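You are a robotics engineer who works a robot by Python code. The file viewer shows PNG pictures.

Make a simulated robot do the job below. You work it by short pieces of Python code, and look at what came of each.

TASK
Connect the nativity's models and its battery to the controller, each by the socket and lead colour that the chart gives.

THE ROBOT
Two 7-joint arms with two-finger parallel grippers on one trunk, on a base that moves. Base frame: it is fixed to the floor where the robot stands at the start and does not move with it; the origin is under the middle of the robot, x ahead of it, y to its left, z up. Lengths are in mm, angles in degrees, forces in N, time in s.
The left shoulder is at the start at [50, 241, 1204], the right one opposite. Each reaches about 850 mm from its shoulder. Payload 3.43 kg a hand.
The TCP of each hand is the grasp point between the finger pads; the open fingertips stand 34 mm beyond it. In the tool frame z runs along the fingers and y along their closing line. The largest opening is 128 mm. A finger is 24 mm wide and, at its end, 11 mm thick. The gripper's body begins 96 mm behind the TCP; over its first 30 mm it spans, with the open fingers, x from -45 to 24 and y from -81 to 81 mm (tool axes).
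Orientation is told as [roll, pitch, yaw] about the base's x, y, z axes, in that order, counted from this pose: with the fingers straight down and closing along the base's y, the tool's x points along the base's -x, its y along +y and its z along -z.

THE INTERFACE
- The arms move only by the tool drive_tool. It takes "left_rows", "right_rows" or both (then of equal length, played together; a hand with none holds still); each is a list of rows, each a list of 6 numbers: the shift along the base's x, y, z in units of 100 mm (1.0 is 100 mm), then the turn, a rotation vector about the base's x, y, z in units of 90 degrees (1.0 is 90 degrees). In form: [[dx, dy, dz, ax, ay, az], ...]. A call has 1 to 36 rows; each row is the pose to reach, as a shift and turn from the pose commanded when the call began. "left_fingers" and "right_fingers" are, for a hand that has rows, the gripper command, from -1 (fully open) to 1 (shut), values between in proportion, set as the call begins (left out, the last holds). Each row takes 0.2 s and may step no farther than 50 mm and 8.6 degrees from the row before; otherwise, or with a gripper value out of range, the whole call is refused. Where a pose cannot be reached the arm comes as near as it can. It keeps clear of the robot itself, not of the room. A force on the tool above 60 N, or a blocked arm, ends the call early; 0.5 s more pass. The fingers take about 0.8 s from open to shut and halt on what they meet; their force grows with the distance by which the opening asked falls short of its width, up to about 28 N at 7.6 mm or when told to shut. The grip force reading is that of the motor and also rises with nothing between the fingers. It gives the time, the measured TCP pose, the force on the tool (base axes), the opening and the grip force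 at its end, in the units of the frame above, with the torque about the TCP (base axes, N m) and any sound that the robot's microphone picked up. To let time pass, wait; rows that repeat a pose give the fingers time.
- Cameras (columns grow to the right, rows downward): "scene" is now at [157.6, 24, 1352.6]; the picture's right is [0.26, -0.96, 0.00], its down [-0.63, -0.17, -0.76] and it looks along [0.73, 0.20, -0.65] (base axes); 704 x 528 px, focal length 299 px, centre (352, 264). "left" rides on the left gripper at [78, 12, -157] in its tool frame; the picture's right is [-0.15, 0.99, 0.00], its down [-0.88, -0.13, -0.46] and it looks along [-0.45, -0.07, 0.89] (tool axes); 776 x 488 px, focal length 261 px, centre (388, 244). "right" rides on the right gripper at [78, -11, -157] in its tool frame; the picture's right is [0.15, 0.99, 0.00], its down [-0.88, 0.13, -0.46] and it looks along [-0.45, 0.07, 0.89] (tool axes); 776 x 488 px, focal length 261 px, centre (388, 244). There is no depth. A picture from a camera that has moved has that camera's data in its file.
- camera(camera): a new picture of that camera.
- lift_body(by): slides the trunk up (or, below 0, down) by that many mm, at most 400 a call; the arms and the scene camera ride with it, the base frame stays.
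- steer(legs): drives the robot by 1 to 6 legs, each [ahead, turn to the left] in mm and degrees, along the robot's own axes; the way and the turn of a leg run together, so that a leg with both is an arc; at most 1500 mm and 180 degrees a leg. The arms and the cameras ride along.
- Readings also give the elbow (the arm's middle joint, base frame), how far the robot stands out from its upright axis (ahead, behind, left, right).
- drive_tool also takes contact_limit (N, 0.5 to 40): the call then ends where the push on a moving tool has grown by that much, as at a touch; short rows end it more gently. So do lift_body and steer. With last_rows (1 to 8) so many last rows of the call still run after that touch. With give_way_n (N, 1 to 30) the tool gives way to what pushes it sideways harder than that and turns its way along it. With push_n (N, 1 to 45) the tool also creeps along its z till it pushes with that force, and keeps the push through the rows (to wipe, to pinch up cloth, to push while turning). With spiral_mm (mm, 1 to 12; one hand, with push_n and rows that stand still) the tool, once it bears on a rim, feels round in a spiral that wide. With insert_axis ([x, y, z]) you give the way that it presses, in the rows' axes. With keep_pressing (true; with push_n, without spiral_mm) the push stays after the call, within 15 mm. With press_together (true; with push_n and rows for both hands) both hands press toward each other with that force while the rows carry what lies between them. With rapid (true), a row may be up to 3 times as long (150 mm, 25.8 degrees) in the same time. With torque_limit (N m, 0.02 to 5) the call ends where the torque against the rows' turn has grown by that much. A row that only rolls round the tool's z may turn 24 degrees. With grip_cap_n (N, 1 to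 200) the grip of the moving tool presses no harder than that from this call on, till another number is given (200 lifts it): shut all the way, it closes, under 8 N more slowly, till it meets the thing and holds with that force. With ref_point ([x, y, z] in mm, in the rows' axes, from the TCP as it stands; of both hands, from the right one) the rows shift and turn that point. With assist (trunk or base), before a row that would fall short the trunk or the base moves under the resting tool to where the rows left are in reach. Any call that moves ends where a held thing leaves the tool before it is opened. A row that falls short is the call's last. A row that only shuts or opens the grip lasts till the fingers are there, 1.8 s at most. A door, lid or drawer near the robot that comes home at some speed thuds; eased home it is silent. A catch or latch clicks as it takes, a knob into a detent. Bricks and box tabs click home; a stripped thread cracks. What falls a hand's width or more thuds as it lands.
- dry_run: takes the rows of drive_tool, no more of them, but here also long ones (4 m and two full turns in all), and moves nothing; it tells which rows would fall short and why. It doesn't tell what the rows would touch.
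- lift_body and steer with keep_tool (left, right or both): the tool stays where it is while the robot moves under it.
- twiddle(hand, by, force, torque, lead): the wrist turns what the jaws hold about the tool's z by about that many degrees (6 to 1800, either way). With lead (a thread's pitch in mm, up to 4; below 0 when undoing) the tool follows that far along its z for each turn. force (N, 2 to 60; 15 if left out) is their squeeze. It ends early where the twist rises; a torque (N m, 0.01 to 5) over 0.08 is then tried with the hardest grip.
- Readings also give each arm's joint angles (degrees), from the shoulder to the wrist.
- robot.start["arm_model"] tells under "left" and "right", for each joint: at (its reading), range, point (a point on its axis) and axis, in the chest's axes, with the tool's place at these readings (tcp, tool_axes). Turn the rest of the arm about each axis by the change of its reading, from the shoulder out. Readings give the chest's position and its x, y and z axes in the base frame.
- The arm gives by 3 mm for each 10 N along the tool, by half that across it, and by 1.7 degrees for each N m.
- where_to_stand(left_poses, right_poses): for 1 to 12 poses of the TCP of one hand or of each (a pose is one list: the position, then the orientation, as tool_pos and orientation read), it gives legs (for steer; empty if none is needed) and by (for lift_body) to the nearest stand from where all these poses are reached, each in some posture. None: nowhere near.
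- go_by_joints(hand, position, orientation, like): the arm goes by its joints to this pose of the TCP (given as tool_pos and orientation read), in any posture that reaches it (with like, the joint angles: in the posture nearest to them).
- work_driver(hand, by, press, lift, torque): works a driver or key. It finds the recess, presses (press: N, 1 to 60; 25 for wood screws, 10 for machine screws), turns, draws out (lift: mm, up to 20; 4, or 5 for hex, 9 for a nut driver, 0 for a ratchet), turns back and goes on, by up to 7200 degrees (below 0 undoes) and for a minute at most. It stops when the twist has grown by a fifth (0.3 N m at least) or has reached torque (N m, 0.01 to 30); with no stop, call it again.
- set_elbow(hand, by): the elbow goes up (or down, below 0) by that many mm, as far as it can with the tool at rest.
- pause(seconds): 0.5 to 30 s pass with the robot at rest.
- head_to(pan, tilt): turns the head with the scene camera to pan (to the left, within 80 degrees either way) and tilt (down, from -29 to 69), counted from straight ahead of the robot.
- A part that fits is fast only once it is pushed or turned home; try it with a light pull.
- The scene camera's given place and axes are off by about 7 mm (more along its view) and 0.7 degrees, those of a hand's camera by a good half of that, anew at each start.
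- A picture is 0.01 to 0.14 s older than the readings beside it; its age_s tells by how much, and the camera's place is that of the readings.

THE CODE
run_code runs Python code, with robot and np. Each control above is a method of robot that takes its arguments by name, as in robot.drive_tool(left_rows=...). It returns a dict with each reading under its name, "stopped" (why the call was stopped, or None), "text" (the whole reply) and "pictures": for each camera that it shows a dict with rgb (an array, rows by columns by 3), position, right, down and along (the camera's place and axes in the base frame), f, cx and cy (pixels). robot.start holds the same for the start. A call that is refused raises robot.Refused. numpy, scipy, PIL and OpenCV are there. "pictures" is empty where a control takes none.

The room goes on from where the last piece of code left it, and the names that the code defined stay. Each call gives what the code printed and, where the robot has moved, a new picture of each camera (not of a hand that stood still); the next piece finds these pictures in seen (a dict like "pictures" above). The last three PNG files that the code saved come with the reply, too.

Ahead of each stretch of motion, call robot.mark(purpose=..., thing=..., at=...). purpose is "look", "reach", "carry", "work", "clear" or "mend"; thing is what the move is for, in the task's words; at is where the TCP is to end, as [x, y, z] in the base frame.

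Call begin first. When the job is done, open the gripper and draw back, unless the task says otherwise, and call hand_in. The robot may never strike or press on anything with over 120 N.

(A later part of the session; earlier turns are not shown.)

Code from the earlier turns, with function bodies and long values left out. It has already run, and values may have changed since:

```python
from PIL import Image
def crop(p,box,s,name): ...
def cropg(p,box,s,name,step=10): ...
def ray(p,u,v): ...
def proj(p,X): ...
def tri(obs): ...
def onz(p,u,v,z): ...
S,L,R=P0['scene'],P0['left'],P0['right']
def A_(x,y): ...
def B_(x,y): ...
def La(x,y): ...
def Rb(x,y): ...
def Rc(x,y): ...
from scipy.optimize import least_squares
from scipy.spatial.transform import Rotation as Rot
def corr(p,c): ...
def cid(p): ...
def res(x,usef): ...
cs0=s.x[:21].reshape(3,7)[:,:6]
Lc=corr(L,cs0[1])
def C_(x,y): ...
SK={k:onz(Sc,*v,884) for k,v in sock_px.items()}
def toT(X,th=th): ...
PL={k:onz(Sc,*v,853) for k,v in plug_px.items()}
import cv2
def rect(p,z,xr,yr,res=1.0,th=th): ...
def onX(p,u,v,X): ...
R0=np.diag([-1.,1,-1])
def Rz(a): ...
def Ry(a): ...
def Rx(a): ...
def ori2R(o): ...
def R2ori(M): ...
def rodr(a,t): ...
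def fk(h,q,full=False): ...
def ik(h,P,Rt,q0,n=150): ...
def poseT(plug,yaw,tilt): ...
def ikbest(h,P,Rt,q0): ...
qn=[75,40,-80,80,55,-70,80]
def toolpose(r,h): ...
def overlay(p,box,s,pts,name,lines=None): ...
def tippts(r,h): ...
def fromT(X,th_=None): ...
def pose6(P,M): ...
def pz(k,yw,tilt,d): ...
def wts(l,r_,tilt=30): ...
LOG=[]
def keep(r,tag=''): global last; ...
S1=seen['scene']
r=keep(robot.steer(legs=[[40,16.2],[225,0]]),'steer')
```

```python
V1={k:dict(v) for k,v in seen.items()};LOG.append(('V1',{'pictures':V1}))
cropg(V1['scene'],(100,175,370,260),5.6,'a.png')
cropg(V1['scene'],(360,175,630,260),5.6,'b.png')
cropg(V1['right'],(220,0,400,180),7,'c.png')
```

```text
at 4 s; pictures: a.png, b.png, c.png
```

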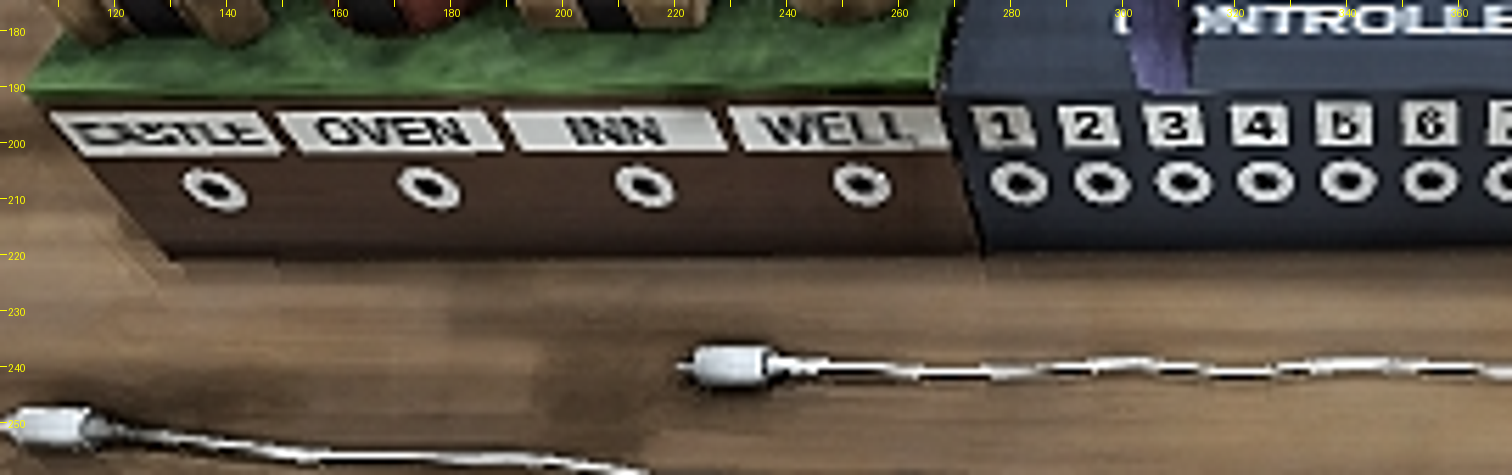

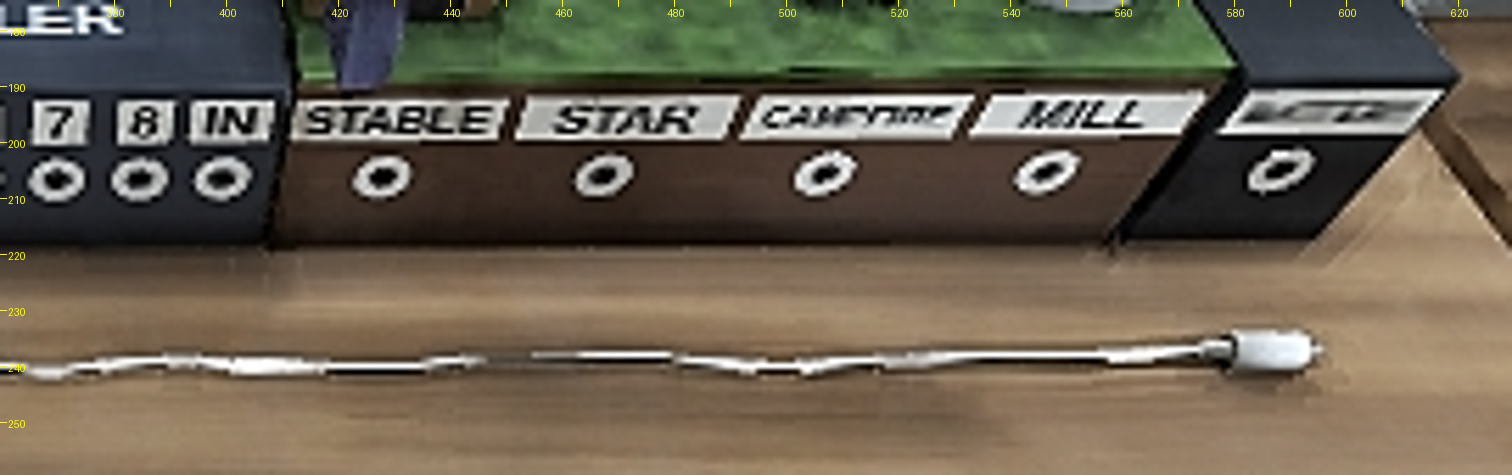

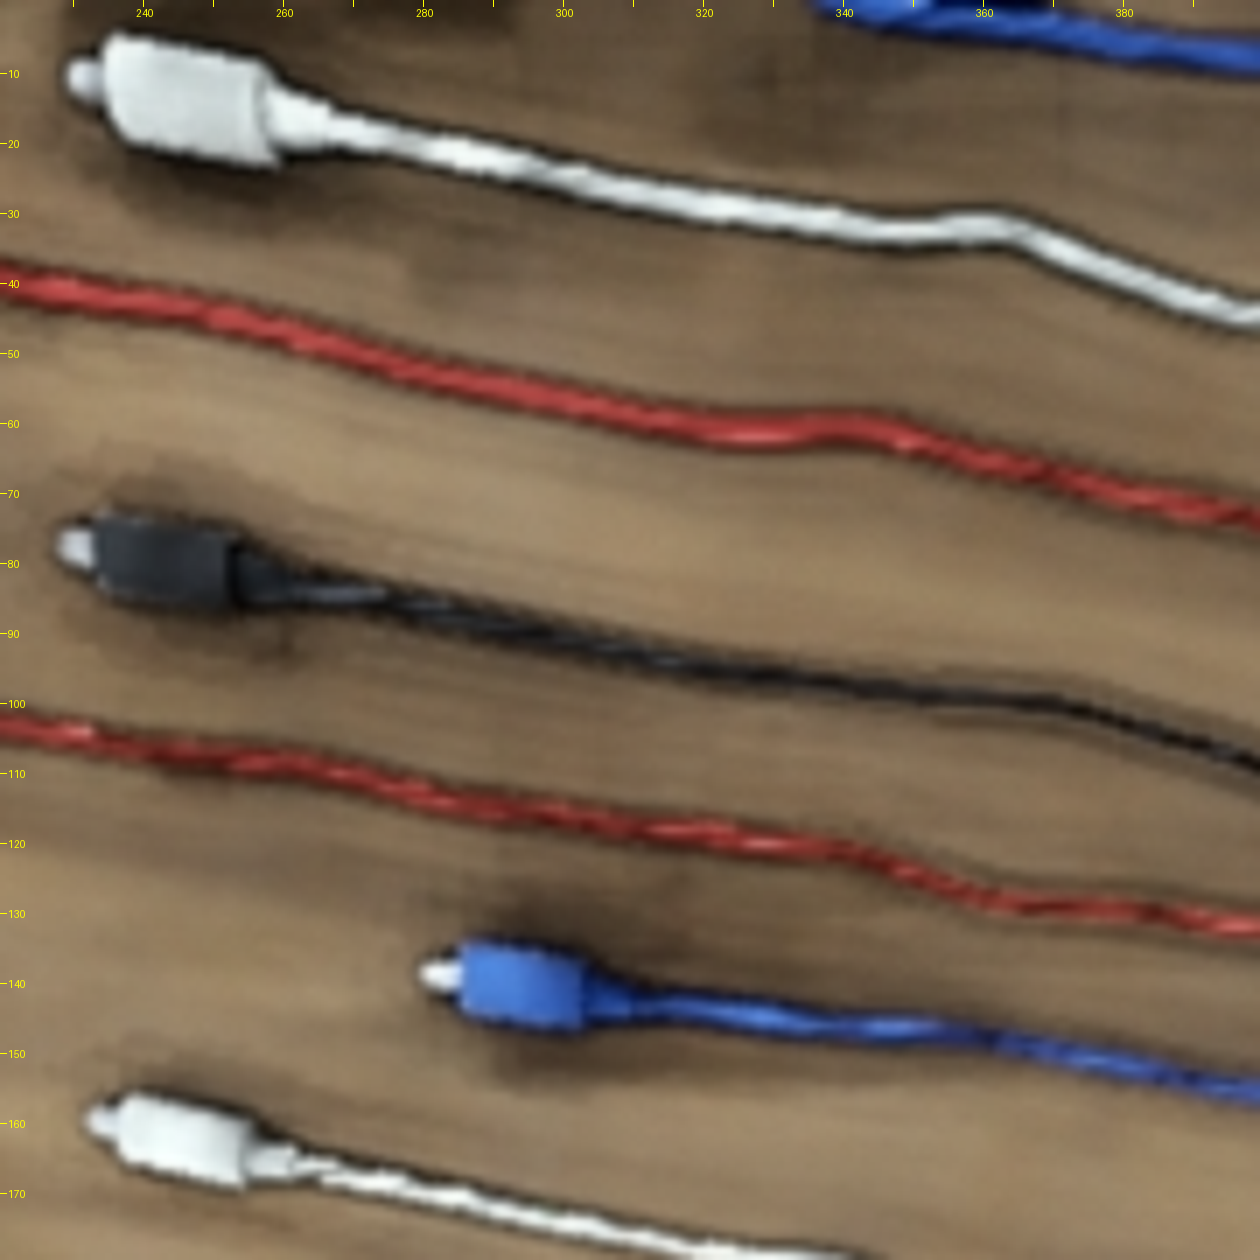

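```python
from scipy import ndimage as ndi
TH=16.2; th=TH
RT=Rz(TH)
def toT(X): return np.asarray(X,float)@RT
def fromT(X): return np.asarray(X,float)@RT.T
CAL={'scene':cs0[0].copy(),'left':cs0[1].copy(),'right':cs0[2].copy()}
def camT(p,name,c=None):
    q=corr(p,CAL[name] if c is None else c)
    for k in('position','right','down','along'): q[k]=toT(q[k])
    return q
def sample(q,W):
    uv=proj(q,W).astype(np.float32)
    return cv2.remap(q['rgb'],uv[...,0],uv[...,1],cv2.INTER_CUBIC).astype(float),uv
def inside(q,uv,m=2):
    H,W=q['rgb'].shape[:2];return uv[...,0].min()>m and uv[...,1].min()>m and uv[...,0].max()<W-1-m and uv[...,1].max()<H-1-m
def ring_tpl(res=.25,ro=10.,ri=4.,ext=13.5):
    a=np.arange(-ext,ext+1e-6,res);rr=np.hypot(*np.meshgrid(a,a))
    return ndi.gaussian_filter(((rr<ro)&(rr>ri)).astype(np.float32),1.0/res)
def find_ring(q,X,sr=7,res=.25):
    a=np.arange(-13.5-sr,13.5+sr+1e-6,res);Y,Z=np.meshgrid(-a,-a)
    W=np.stack([np.full_like(Y,X[0]),X[1]+Y,X[2]+Z],-1)
    if ((W-q['position'])@q['along']).min()<30: return None
    im,uv=sample(q,W)
    if not inside(q,proj(q,X),8):return None
    g=im.min(2).astype(np.float32);m=cv2.matchTemplate(g,ring_tpl(res),cv2.TM_CCOEFF_NORMED)
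    j,i=np.unravel_index(m.argmax(),m.shape)
    if min(i,j)==0 or max(i,j)==m.shape[0]-1:return None
    di=.5*(m[j,i-1]-m[j,i+1])/(m[j,i-1]-2*m[j,i]+m[j,i+1]);dj=.5*(m[j-1,i]-m[j+1,i])/(m[j-1,i]-2*m[j,i]+m[j+1,i])
    Xn=np.array([X[0],X[1]+sr-(i+di)*res,X[2]+sr-(j+dj)*res])
    return Xn,proj(q,Xn),float(m.max()),im
def colscore(im,c):
    r,g,b=im[...,0],im[...,1],im[...,2]
    if c=='w': return b-0.35*np.abs(r-b)
    if c=='b': return (b-r)/(b+r+20)*255
    if c=='r': return (r-g)/(r+g+20)*255
    if c=='k': return -(r-b)*1.5-r*0.8
def find_plug(q,X,c,sr=32,res=.5,ret=False):
    a=np.arange(-sr,sr+1e-6,res);Y,Xx=np.meshgrid(-a*1.3,-a)
    a2=np.arange(-sr-10,sr+10+1e-6,res);a1=np.arange(-sr+8,sr-8+1e-6,res);Y,Xx=np.meshgrid(-a2,-a1)
    W=np.stack([X[0]+Xx,X[1]+Y,np.full_like(Y,X[2])],-1)
    if ((W-q['position'])@q['along']).min()<30 or not inside(q,proj(q,X),10): return None
    im,uv=sample(q,W);s=ndi.gaussian_filter(colscore(im,c),1)
    bg=np.median(s);sm=ndi.gaussian_filter(s,6);ctr=(np.hypot(Xx,Y)<14);fg=np.where(ctr,sm,-1e9).max()
    m=(s>(bg+fg)/2).astype(np.uint8);m=ndi.binary_fill_holes(cv2.morphologyEx(m,cv2.MORPH_CLOSE,np.ones((3,3),np.uint8))).astype(np.uint8)
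    lab,n=ndi.label(cv2.morphologyEx(m,cv2.MORPH_OPEN,cv2.getStructuringElement(cv2.MORPH_ELLIPSE,(25,25))))
    if n==0:return None
    cs=[np.array([Xx[lab==i].mean(),Y[lab==i].mean()]) for i in range(1,n+1)];i=int(np.argmin([np.linalg.norm(c_) for c_ in cs]));mm=lab==i+1
    Xn=X+np.r_[cs[i],0];area=mm.sum()*res*res
    vis=im.copy();vis[mm^ndi.binary_erosion(mm)]=[0,255,0]
    return Xn,proj(q,Xn),area,vis
SKT={k:toT(v) for k,v in SK.items()};PLT={k:toT(v) for k,v in PL.items()}
VIEWS=[('scene',S),('left',L),('right',R),('scene',S1)]+[(k,V1[k]) for k in('scene','left','right')]
tiles=[];OBS=[]
for vi,(n,p) in enumerate(VIEWS):
    q=camT(p,n);row=[]
    for k in SKT:
        f=find_ring(q,SKT[k])
        if f and f[2]>0.75:
            OBS.append((vi,k,f[1]));row.append(cv2.resize(f[3],(80,80)))
        else: row.append(np.zeros((80,80,3)))
    tiles.append(np.hstack(row))
Image.fromarray(np.vstack(tiles).clip(0,255).astype(np.uint8)).save('a.png')
tiles=[];POBS=[]
for k in sorted(PLT,key=lambda k:k[1:]):
    row=[]
    for vi,(n,p) in enumerate(VIEWS):
        f=find_plug(camT(p,n),PLT[k],k[0])
        if f and 300<f[2]<900 and np.linalg.norm(f[0]-PLT[k])<12: POBS.append((vi,k,f[1],f[2]));row.append(cv2.resize(f[3],(150,80)))
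        else: row.append(np.zeros((80,150,3)))
    tiles.append(np.hstack(row))
Image.fromarray(np.vstack(tiles).clip(0,255).astype(np.uint8)).save('b.png')
print(len(OBS),len(POBS))
```

```text
75 94
at 4 s; pictures: a.png, b.png
```

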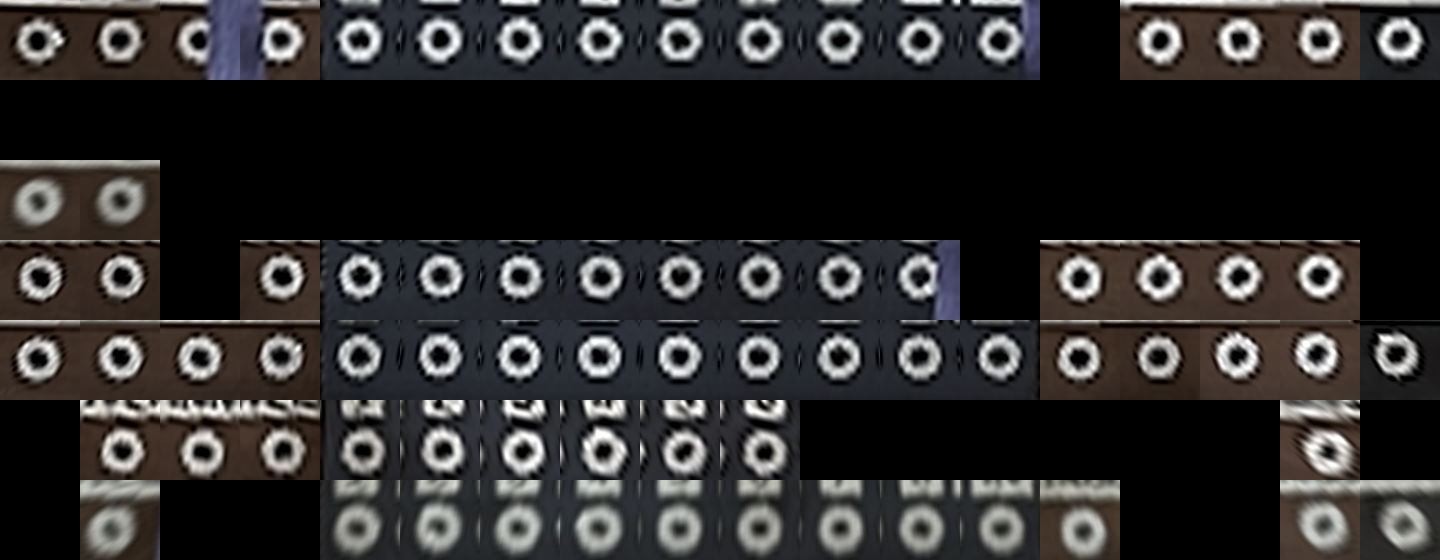

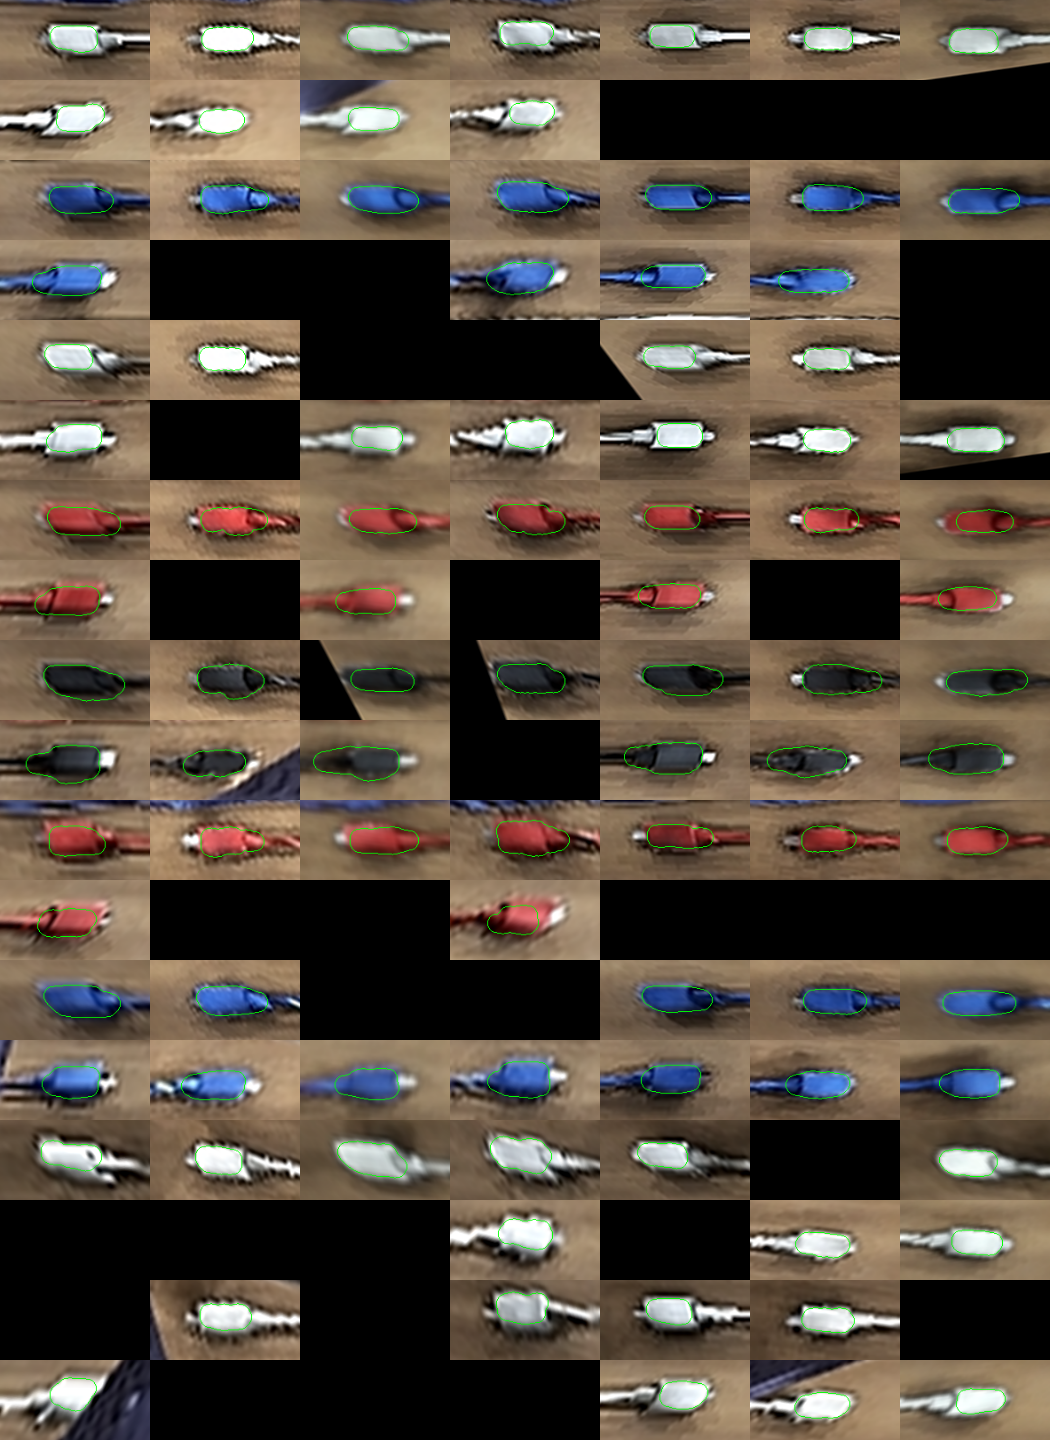

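```python
SN=list(SKT);PN=sorted(PLT,key=lambda k:k[1:]);CN=['scene','left','right']
OBS=[o for o in OBS if (o[0],o[1]) not in [(0,'INN'),(3,'8'),(0,'CASTLE')]]
POBS=[o for o in POBS if (o[0],o[1]) not in [(0,'w9R'),(0,'w8L')]]
def bundle(VIEWS,OBS,POBS,verbose=True,fit_f=False):
    nv=len(VIEWS)
    def unpack(x):
        cal={n:x[7*i:7*i+7].copy() for i,n in enumerate(CN)}
        if not fit_f:
            for n in CN: cal[n][6]=0
        g=x[21:25];sk={k:np.array([g[0]+g[1]*x[25+i]/1000+x[43+i],x[25+i],g[2]]) for i,k in enumerate(SN)}
        pl={k:np.array([x[61+2*i],x[62+2*i],g[3]]) for i,k in enumerate(PN)}
        return cal,sk,pl,x[97:].reshape(nv,6)
    def f(x):
        cal,sk,pl,dv=unpack(x)
        cams=[camT(p,n,cal[n]+np.r_[dv[i],0]) for i,(n,p) in enumerate(VIEWS)]
        r=[]
        for vi,k,uv in OBS: r+=list((proj(cams[vi],sk[k])-uv)/0.2)
        for vi,k,uv,a in POBS:
            q=cams[vi];X=onz(q,*uv,pl[k][2]);d=X-pl[k];sc=np.linalg.norm(X-q['position'])/500
            r+=[d[0]/(1.0*sc),d[1]/((1.2 if k[0]=='w' else 4)*sc)]
        r+=list(x[:7]/[4,4,7,.5,.5,.5,1])+list(x[7:14]/[2.5,2.5,4,.3,.3,.3,1])+list(x[14:21]/[2.5,2.5,4,.3,.3,.3,1])
        r+=list(x[43:61]/0.3)+list((dv/[.3,.3,.3,.06,.06,.06]).ravel())
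        return np.array(r)
    x0=np.r_[np.concatenate([np.r_[CAL[n][:6],0] for n in CN]),894,0,884,853,[SKT[k][1] for k in SN],np.zeros(18),np.concatenate([PLT[k][:2] for k in PN]),np.zeros(6*nv)]
    s=least_squares(f,x0,loss='soft_l1',f_scale=2,max_nfev=15)
    cal,sk,pl,dv=unpack(s.x)
    if verbose:
        cov=np.sqrt(np.diag(np.linalg.pinv(s.jac.T@s.jac)))
        print('cost',s.cost,'n',len(s.fun),'ring rms px',(s.fun[:2*len(OBS)]*.2).std())
        for i,n in enumerate(CN):print(n,cal[n].round(2),cov[7*i:7*i+7].round(2))
        print('face X,slope,z,plug z',s.x[21:25].round(2),cov[21:25].round(2))
        print({k:round(v[1],1) for k,v in sk.items()})
    return cal,sk,pl,dv
cal,sk,pl,dv=bundle(VIEWS,OBS,POBS);print(dv.round(2))
_=bundle(VIEWS,OBS,POBS,fit_f=True)
for k in PN:print(k,pl[k].round(1))
```

```text
cost 32.00641374938956 n 409 ring rms px 0.04381436226231854
scene [ 6.13  1.14 -4.13  0.14 -0.82  0.2   0.  ] [1.8  1.81 2.33 0.12 0.1  0.11 1.  ]
left [-0.7  -0.35 -0.46 -0.16 -0.33  0.15  0.  ] [1.49 1.84 2.27 0.17 0.1  0.13 1.  ]
right [ 1.29  1.04  6.02 -0.1  -0.   -0.33  0.  ] [1.79 1.78 2.38 0.15 0.08 0.13 1.  ]
face X,slope,z,plug z [894.36  -3.75 882.01 849.47] [2.28 2.75 2.3  2.17]
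{'CASTLE': np.float64(466.9), 'OVEN': np.float64(382.4), 'INN': np.float64(297.4), 'WELL': np.float64(212.7), '1': np.float64(150.7), '2': np.float64(118.8), '3': np.float64(86.9), '4': np.float64(55.1), '5': np.float64(23.1), '6': np.float64(-8.8), '7': np.float64(-40.8), '8': np.float64(-72.7), 'IN': np.float64(-104.5), 'STABLE': np.float64(-166.6), 'STAR': np.float64(-251.4), 'CAMPFIRE': np.float64(-336.0), 'MILL': np.float64(-420.8), 'BATTERY': np.float64(-509.6)}
[[-0.01 -0.08  0.01  0.02 -0.01 -0.02]
 [-0.02 -0.04  0.12  0.02 -0.02 -0.  ]
 [ 0.01 -0.03 -0.12  0.02  0.02 -0.04]
 [-0.04 -0.01  0.01  0.   -0.01  0.01]
 [ 0.07  0.09 -0.03 -0.03  0.01  0.01]
 [ 0.01  0.03 -0.12 -0.03  0.01  0.01]
 [ 0.01  0.05  0.15 -0.02 -0.02  0.03]]
cost 40.075809771837825 n 409 ring rms px 0.0451273452312821
scene [ 5.22  0.1  -6.61  0.   -0.83  0.28 -0.01] [1.89 1.82 3.39 0.13 0.11 0.11 0.4 ]
left [ 0.01 -0.09 -1.71 -0.03 -0.33  0.24 -0.23] [1.55 1.89 3.15 0.17 0.11 0.14 0.57]
right [ 2.35  0.55  2.6  -0.02  0.03 -0.22  0.3 ] [1.95 1.83 3.03 0.16 0.09 0.14 0.62]
face X,slope,z,plug z [892.26  -1.11 883.4  851.81] [2.45 2.81 2.63 2.42]
{'CASTLE': np.float64(468.2), 'OVEN': np.float64(383.5), 'INN': np.float64(298.5), 'WELL': np.float64(213.6), '1': np.float64(151.6), '2': np.float64(119.7), '3': np.float64(87.8), '4': np.float64(56.0), '5': np.float64(24.0), '6': np.float64(-7.9), '7': np.float64(-39.9), '8': np.float64(-71.8), 'IN': np.float64(-103.6), 'STABLE': np.float64(-165.5), 'STAR': np.float64(-250.2), 'CAMPFIRE': np.float64(-334.7), 'MILL': np.float64(-419.3), 'BATTERY': np.float64(-507.9)}
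w1L [484.9 244.6 849.5]
w1R [ 493.1 -514.5  849.5]
b2L [515.2 349.9 849.5]
b2R [ 518.1 -399.9  849.5]
w3L [549.6 529.4 849.5]
w3R [ 553.4 -230.2  849.5]
r4L [581.8 434.  849.5]
r4R [ 585.  -314.3  849.5]
k5L [623.7 510.6 849.5]
k5R [ 626.8 -233.1  849.5]
r6L [658.8 194.9 849.5]
r6R [ 660.  -552.2  849.5]
b7L [681.8 583.4 849.5]
b7R [ 696.8 -166.9  849.5]
w8L [801.  509.8 849.5]
w8R [ 742.9 -248.1  849.5]
w9L [830.7 258.4 849.5]
w9R [ 834.1 -500.   849.5]
at 4 s; pictures: none, as the robot has not moved
```

```python
for n in CN: CAL[n]=cal[n][:6].copy()
SKT,PLT=sk,pl
cropg(V1['scene'],(520,95,630,200),7,'a.png')
cropg(V1['right'],(0,230,150,360),7,'b.png')
im1=cropg(V1['scene'],(150,95,280,195),5,'c.png');im2=cropg(S1,(110,70,210,160),5.5,'c.png')
im=Image.new('RGB',(1220,500));im.paste(im1,(0,0));im.paste(im2,(660,0));im.save('c.png')
```

```text
at 4 s; pictures: a.png, b.png, c.png
```

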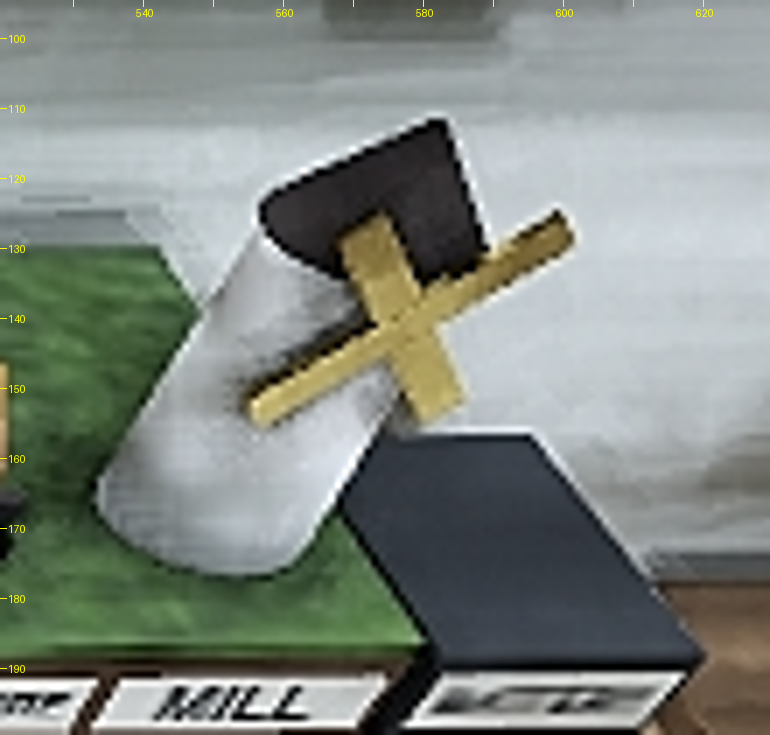

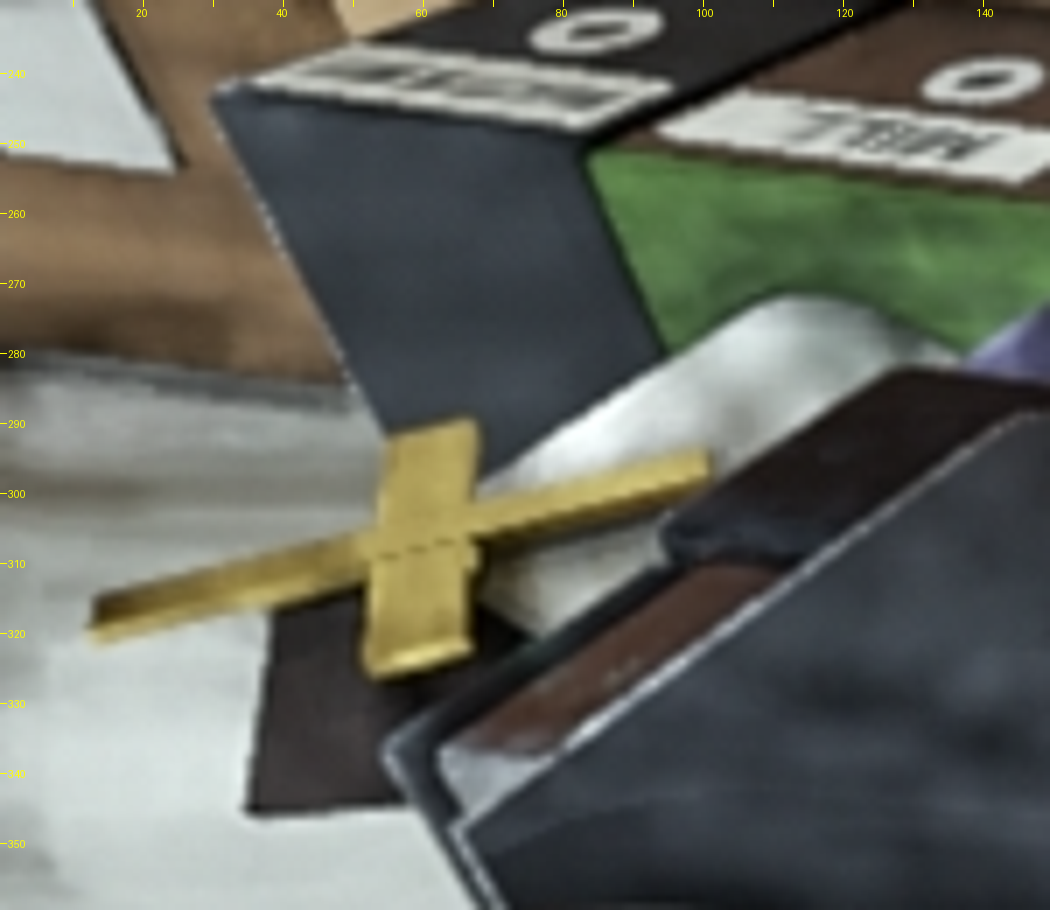

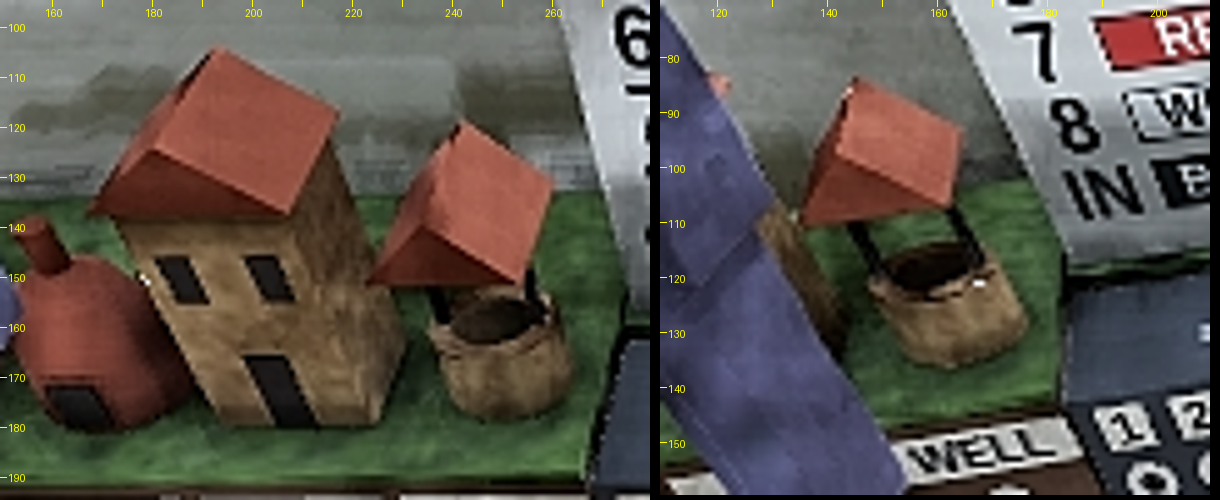

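```python
qS=camT(V1['scene'],'scene');qR=camT(V1['right'],'right');qS1=camT(S1,'scene');qS0=camT(S,'scene');qL=camT(V1['left'],'left')
a=lambda x,y:(520+x/7-.5,95+y/7-.5);b=lambda x,y:(x/7-.5,230+y/7-.5)
for nm,o in {'hub':[(qS,a(403,325)),(qR,b(420,540))],'sail ur':[(qS,a(567,226)),(qR,b(92,620))],'sail ll':[(qS,a(256,416)),(qR,b(708,462))],'sail lr':[(qS,a(442,414)),(qR,b(432,428))],'sail ul':[(qS,a(362,226)),(qR,b(418,660))]}.items():
    X,r=tri(o);print(nm,X.round(0),r)
c1=lambda x,y:(150+x/5-.5,95+y/5-.5);c2=lambda x,y:(110+(x-660)/5.5-.5,70+y/5.5-.5);c0=lambda x,y:(135+x/8-.5,130+y/8-.5)
for nm,o in {'well roof r':[(qS,c1(520,285)),(qS1,c2(950,208)),(qS0,c0(1118,407))],'well roof l':[(qS,c1(368,285)),(qS1,c2(800,225))],'inn roof l':[(qS,c1(86,216)),(qS0,c0(640,330))]}.items():
    X,r=tri(o);print(nm,X.round(0),r)
cropg(V1['scene'],(260,0,480,100),6,'a.png')
P,M=toolpose(last,'right');P=toT(P);M=RT.T@M
overlay(qS,(260,0,480,100),6,[P+M@np.array([x,y,z]) for x in(24,) for y in(-81,-70,70,81) for z in(-96,-126,-160)],'a.png')
```

```text
hub [ 925. -420. 1016.] [array([ 0.2, -0.2]), array([ 0.4, -0.2])]
sail ur [ 923. -443. 1043.] [array([-0.1,  0.1]), array([-0.2,  0.1])]
sail ll [ 925. -396.  988.] [array([-0.1,  0.1]), array([-0.2,  0.1])]
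sail lr [ 923. -444.  990.] [array([-0.,  0.]), array([-0.,  0.])]
sail ul [ 926. -393. 1042.] [array([-0.2,  0.2]), array([-0.4,  0.2])]
well roof r [ 917.  182. 1004.] [array([0.5, 0.2]), array([-0.1, -0.3]), array([-0.4,  0.1])]
well roof l [ 914.  239. 1006.] [array([0.4, 0.1]), array([-0.4, -0.1])]
inn roof l [ 918.  334. 1033.] [array([0., 0.]), array([-0., -0.])]
at 4 s; pictures: a.png
```

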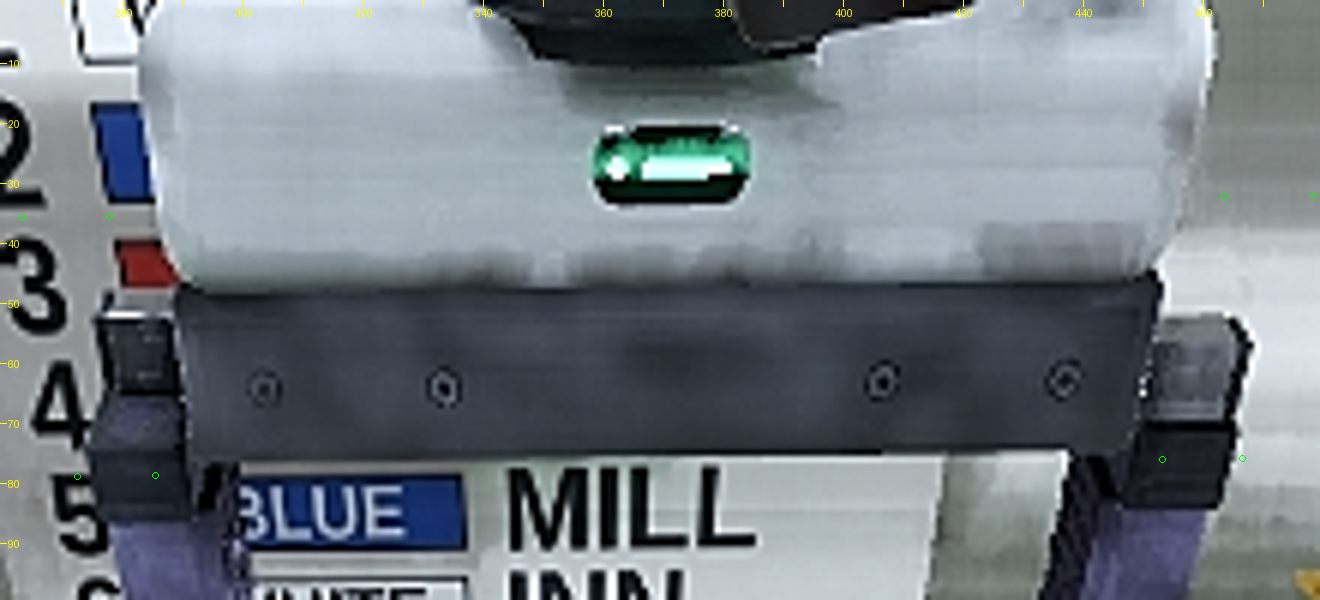

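```python
from scipy.spatial.transform import Slerp
from scipy.interpolate import CubicSpline, PchipInterpolator
TILT=25.
def poseH(h,r=None):
    P,M=toolpose(last if r is None else r,h);return toT(P),RT.T@M
def Mt(yaw,tilt=None,roll=0): return Rz(yaw)@Rx(roll)@Ry(-(TILT if tilt is None else tilt))@R0
def yawof(M): return np.degrees(np.arctan2(-M[0,1],M[1,1]))
PC=np.array([-1.15,0,32.4])   # plug body's centre in the tool frame
def tcp_for(c,M): return np.asarray(c,float)-M@PC
def fcmd(w): return float(1-w/64.)
def dense(h,wps,blend=40,n=400,start=None):
    """wps: list of (plug-centre position, tool matrix); returns dense centre positions and rotations with rounded corners"""
    P,M=poseH(h) if start is None else start
    pts=[P+M@PC]+[np.asarray(w[0],float) for w in wps];Ms=[M]+[w[1] for w in wps]
    seg=[max(np.linalg.norm(pts[i+1]-pts[i]),np.degrees(Rot.from_matrix(Ms[i+1]@Ms[i].T).magnitude())*5.5,1e-3) for i in range(len(wps))]
    return np.array(pts),Ms,np.array(seg)
def plan(paths,vmax=42,blend=45,nmin=2,ease=1.0,start=None,slow_end=0):
    """paths: hand -> waypoints, equal in number; gives rows"""
    D={h:dense(h,w,start=None if start is None else start[h]) for h,w in paths.items()}
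    seg=np.max([d[2] for d in D.values()],0);s=np.r_[0,np.cumsum(seg)];Ltot=s[-1]
    ss=np.linspace(0,Ltot,600);ds=ss[1]
    def smooth(a):
        k=int(min(blend,Ltot/3)/ds/2)
        if k<1 or len(seg)==1:return a
        pad=np.vstack([2*a[0]-a[k:0:-1],a,2*a[-1]-a[-2:-k-2:-1]]);return ndi.uniform_filter1d(pad,2*k+1,axis=0)[k:-k]
    tr={}
    for h,(pts,Ms,_) in D.items():
        pp=smooth(np.stack([np.interp(ss,s,pts[:,i]) for i in range(3)],1))
        rv=Slerp(s,Rot.from_matrix(np.array([m@Ms[0].T for m in Ms])))(np.clip(ss,0,Ltot)).as_rotvec()
        tr[h]=(pp,smooth(rv),Ms[0],pts[0])
    acc=vmax/2.2/ease
    v=np.minimum(vmax,np.minimum(np.sqrt(2*acc*(ss+1)),np.sqrt(2*acc*(0.5 if slow_end else 1)*(Ltot-ss+.5))))
    t=np.r_[0,np.cumsum(ds/((v[1:]+v[:-1])/2))];N=max(nmin,int(np.ceil(t[-1])))
    si=np.interp(np.arange(1,N+1)/N*t[-1],t,ss);out={}
    for h,(pp,rv,M0,c0) in tr.items():
        rows=[]
        for x in si:
            c=np.array([np.interp(x,ss,pp[:,i]) for i in range(3)]);w=np.array([np.interp(x,ss,rv[:,i]) for i in range(3)])
            M=Rot.from_rotvec(w).as_matrix()@M0
            d=(c-M@PC)-(c0-M0@PC)
            rows.append([float(a) for a in np.r_[fromT(d)/100,fromT(np.degrees(w))/90]])
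        out[h+'_rows']=rows
    return out
def brief(r):
    o=[]
    for h in('left','right'):
        P,M=poseH(h,r);c=P+M@PC
        o.append(f"{h}: c={c.round(1)} ori={R2ori(M).round(1)} F={toT(r[h+'_ft_force']).round(1)} open={r[h+'_opening']} g={r[h+'_gripper_force']} q={np.round(r[h+'_joint angles']).astype(int)}")
    extra=[l for l in r['text'].split('\n') if not l.startswith(('left_','right_','time','trunk','robot x','stands','chest','head'))]
    print('t',r['time'],'stopped',r['stopped'],'base',toT(r['robot x, y, heading']).round(1),'chest z',r['chest position'][2],extra);print('\n'.join(o))
def mark(purpose,thing,c,M): robot.mark(purpose=purpose,thing=thing,at=[float(x) for x in fromT(tcp_for(c,M)).round(0)])
HOV=np.array([0,0,50.])
pa={'left':[(PLT['w9L']+[-60,0,200],Mt(70)),(PLT['w9L']+HOV,Mt(90))],'right':[(PLT['w9R']+[-70,40,170],Mt(-72)),(PLT['w9R']+HOV,Mt(-90))]}
rows=plan(pa);print(len(rows['left_rows']))
print(robot.dry_run(**rows)['text'])
```

```text
17
left hand would fall short: row 13, 14, 15, 16, 17 (row 13: joint 1, 2 at its end (1 is at the shoulder); short by 13.0 mm and 2.0 degrees; another posture of the arm reaches the last pose; with assist the robot looks for a place from which the rows are in reach)
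at 4 s; pictures: scene
```

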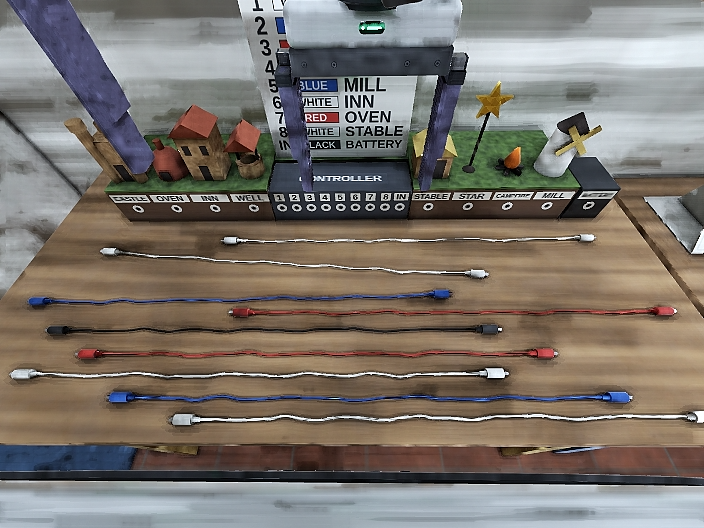

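```python
def chestT(r=None):
    r=last if r is None else r
    return toT(r['chest position']),RT.T@np.array(r['chest axes']).T
def ikT(h,c,M,q0=qn,chest=None):
    cp,cm=chestT() if chest is None else chest
    return ikbest(h,cm.T@(tcp_for(c,M)-cp),cm.T@M,q0)
cp,cm=chestT();q0=np.array(last['left_joint angles'])
for c,yw in [((740,280,1040),70),((700,300,1100),45)]:
    q1,mg=ikT('left',c,Mt(yw));print(q1.round(0),mg)
    for t in np.linspace(0,1,9):
        p,m,ps,ax=fk('left',q0+(q1-q0)*t,True);print('  ',(cp+cm@(p+m[:,2]*34)).round(0),'wrist',(cp+cm@ps[5]).round(0),'elbow',(cp+cm@ps[3]).round(0),m[:,2].round(2))
```

```text
[ 128.   37. -123.  107.   97.  -91.  130.] 24.15933490888449
   [ 634.  241. 1177.] wrist [ 635.  242. 1447.] elbow [ 427.  453. 1396.] [ 0. -0. -1.]
   [ 635.  341. 1176.] wrist [ 612.  359. 1444.] elbow [ 356.  497. 1367.] [ 0.09 -0.07 -0.99]
   [ 625.  397. 1140.] wrist [ 590.  449. 1402.] elbow [ 315.  528. 1308.] [ 0.13 -0.2  -0.97]
   [ 631.  395. 1086.] wrist [ 596.  487. 1337.] elbow [ 317.  544. 1241.] [ 0.13 -0.34 -0.93]
   [ 652.  347. 1040.] wrist [ 634.  465. 1282.] elbow [ 358.  543. 1191.] [ 0.07 -0.44 -0.9 ]
   [ 673.  281. 1013.] wrist [ 679.  394. 1259.] elbow [ 422.  527. 1176.] [-0.02 -0.42 -0.91]
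   [ 689.  231. 1001.] wrist [ 706.  300. 1261.] elbow [ 486.  497. 1204.] [-0.06 -0.26 -0.96]
   [ 708.  227. 1002.] wrist [ 708.  218. 1272.] elbow [ 526.  457. 1268.] [ 0.    0.04 -1.  ]
   [ 740.  280. 1038.] wrist [ 701.  172. 1283.] elbow [ 529.  409. 1352.] [ 0.15  0.4  -0.91]
[ 140.   52. -120.  122.   97.  -93.  105.] 22.227238894064875
   [ 634.  241. 1177.] wrist [ 635.  242. 1447.] elbow [ 427.  453. 1396.] [ 0. -0. -1.]
   [ 629.  337. 1183.] wrist [ 602.  342. 1452.] elbow [ 352.  491. 1377.] [ 0.1  -0.02 -0.99]
   [ 614.  392. 1160.] wrist [ 571.  421. 1425.] elbow [ 304.  520. 1327.] [ 0.16 -0.11 -0.98]
   [ 614.  399. 1120.] wrist [ 564.  460. 1378.] elbow [ 296.  539. 1266.] [ 0.19 -0.22 -0.96]
   [ 632.  366. 1085.] wrist [ 584.  451. 1337.] elbow [ 324.  546. 1219.] [ 0.18 -0.31 -0.93]
   [ 653.  314. 1067.] wrist [ 614.  401. 1319.] elbow [ 376.  541. 1202.] [ 0.15 -0.32 -0.94]
   [ 670.  272. 1063.] wrist [ 633.  329. 1324.] elbow [ 428.  526. 1225.] [ 0.14 -0.21 -0.97]
   [ 685.  263. 1070.] wrist [ 632.  261. 1335.] elbow [ 459.  502. 1280.] [ 0.2   0.01 -0.98]
   [ 700.  300. 1098.] wrist [ 619.  219. 1343.] elbow [ 455.  471. 1353.] [ 0.3   0.3  -0.91]
at 4 s; pictures: none, as the robot has not moved
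```

```python
def drive(paths,tag='',check=True,vmax=42,blend=45,ease=1.0,nmin=2,slow_end=0,**kw):
    rows=plan(paths,vmax=vmax,blend=blend,ease=ease,nmin=nmin,slow_end=slow_end)
    if check:
        t=robot.dry_run(**rows)['text']
        if 'short' in t and 'would fall short' in t: print('NOT RUN:',t);return None
    r=keep(robot.drive_tool(**rows,**kw),tag);brief(r);return r
mark('reach','white lead for 1 - STAR, right plug',PLT['w9R']+HOV,Mt(-90))
r=drive({'right':pa['right']},'hover w9R',right_fingers=fcmd(30))
print(r['text'],r['pictures'].keys())
c=np.array([775,262,985.]);M=Mt(84);q1,mg=ikT('left',c,M,[80,40,-90,80,55,-80,110]);print(q1.round(0),mg)
mark('reach','white lead for 1 - STAR, left plug',PLT['w9L']+HOV,Mt(90))
r=keep(robot.go_by_joints(hand='left',position=[float(x) for x in fromT(tcp_for(c,M))],orientation=[float(x) for x in R2ori(RT@M)],like=[float(x) for x in q1]),'joints');brief(r)
```

```text
t 7.4 stopped None base [265.3  -7.3  16.7] chest z 1204.8 ["right joints allow a turn about the tool's z of: [60.0, -280.0]"]
left: c=[ 632.2  242.1 1178.7] ori=[ 0.1 -0.1  0.3] F=[ 0.2 -0.3  0.3] open=127.9 g=0.0 q=[-26 132  56 106 132 -97  49]
right: c=[ 830.3 -500.4  899.7] ori=[  0.3 -25.1 -90.2] F=[ 0.5 -0.2  1. ] open=30.0 g=0.1 q=[  90   47 -102   66   71  -87  111]
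time: 7.4
left_tool_pos: [538.4, 408.5, 1211.1]
left_orientation: [0.1, -0.1, 16.5]
left_ft_force: [0.3, -0.2, 0.3]
left_moment: [0.02, 0.01, -0.02]
left_opening: 127.9
left_gripper_force: 0.0
left_joint angles: [-26.5, 132.5, 56.5, 106.0, 132.1, -97.1, 48.8]
left_elbow: [279.2, 554.7, 1398.6]
right_tool_pos: [932.7, -234.7, 928.6]
right_orientation: [0.3, -25.1, -74.0]
right_ft_force: [0.5, -0.1, 1.0]
right_moment: [-0.01, 0.03, 0.02]
right_opening: 30.0
right_gripper_force: 0.1
right_joint angles: [89.9, 47.3, -102.3, 65.9, 71.2, -87.2, 111.4]
right_elbow: [649.6, -289.9, 1201.3]
right joints allow a turn about the tool's z of: [60.0, -280.0]
trunk travel left (down, up): [-375.0, 26.0]
robot x, y, heading: [256.8, 67.0, 16.7]
stands out: [626.0, 280.0, 531.0, 519.0]
chest position: [258.4, 67.9, 1204.8]
chest axes: [[0.9593, 0.2825, 0.0001], [-0.2825, 0.9593, 0.0], [-0.0001, 0.0, 1.0]]
head pan, tilt: [-0.1, 54.0] dict_keys([])
[ 115.   28. -122.   91.   96.  -90.  140.] 24.827243588634165
t 12.9 stopped None base [265.3  -7.3  16.7] chest z 1205.3 []
left: c=[775.5 262.1 984.9] ori=[ -0.2 -25.   84.1] F=[0.1 0.8 0.4] open=127.9 g=0.0 q=[ 113   29 -119   91   94  -92  140]
right: c=[ 830.5 -500.3  900.1] ori=[  0.3 -25.1 -90.2] F=[-0.   0.3  0.1] open=30.0 g=0.1 q=[  90   47 -102   66   71  -87  111]
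at 13 s; pictures: scene, right, left
```

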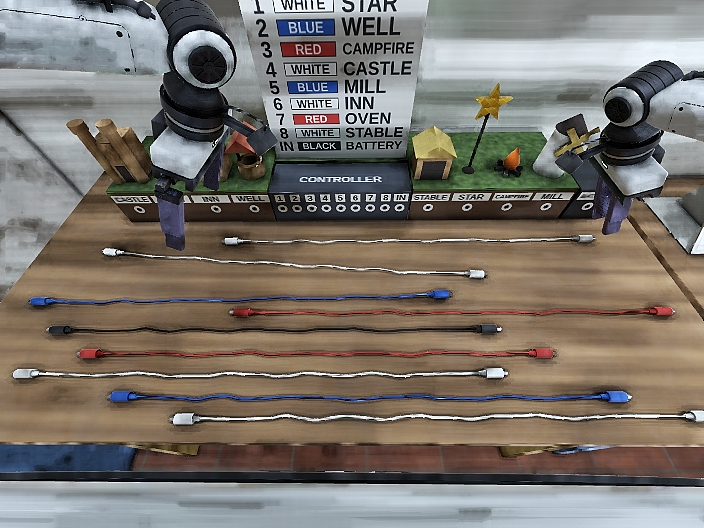

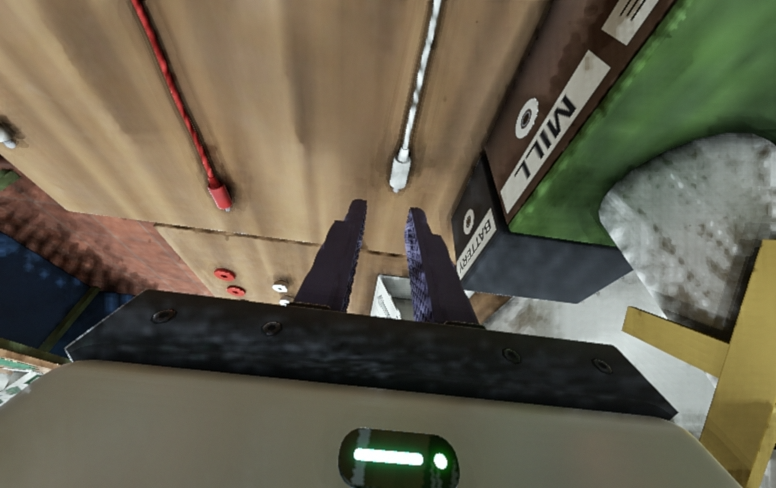

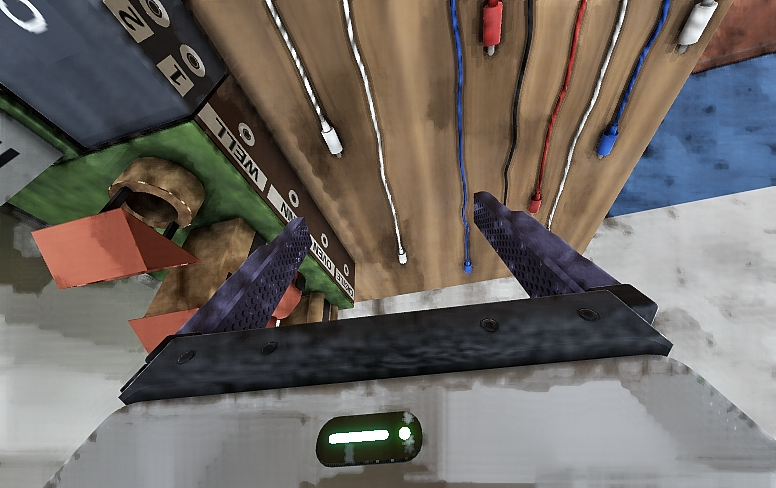

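```python
V2={k:dict(v) for k,v in seen.items()};LOG.append(('V2',{'pictures':V2}))
cropg(V2['right'],(340,85,560,245),6.5,'a.png')
cropg(V2['left'],(130,0,360,170),6.3,'b.png')
im1=cropg(V2['left'],(460,0,530,70),10,'c.png');im2=cropg(V2['right'],(185,160,255,230),10,'c.png')
im=Image.new('RGB',(1410,700));im.paste(im1,(0,0));im.paste(im2,(710,0));im.save('c.png')
```

```text
at 13 s; pictures: a.png, b.png, c.png
```

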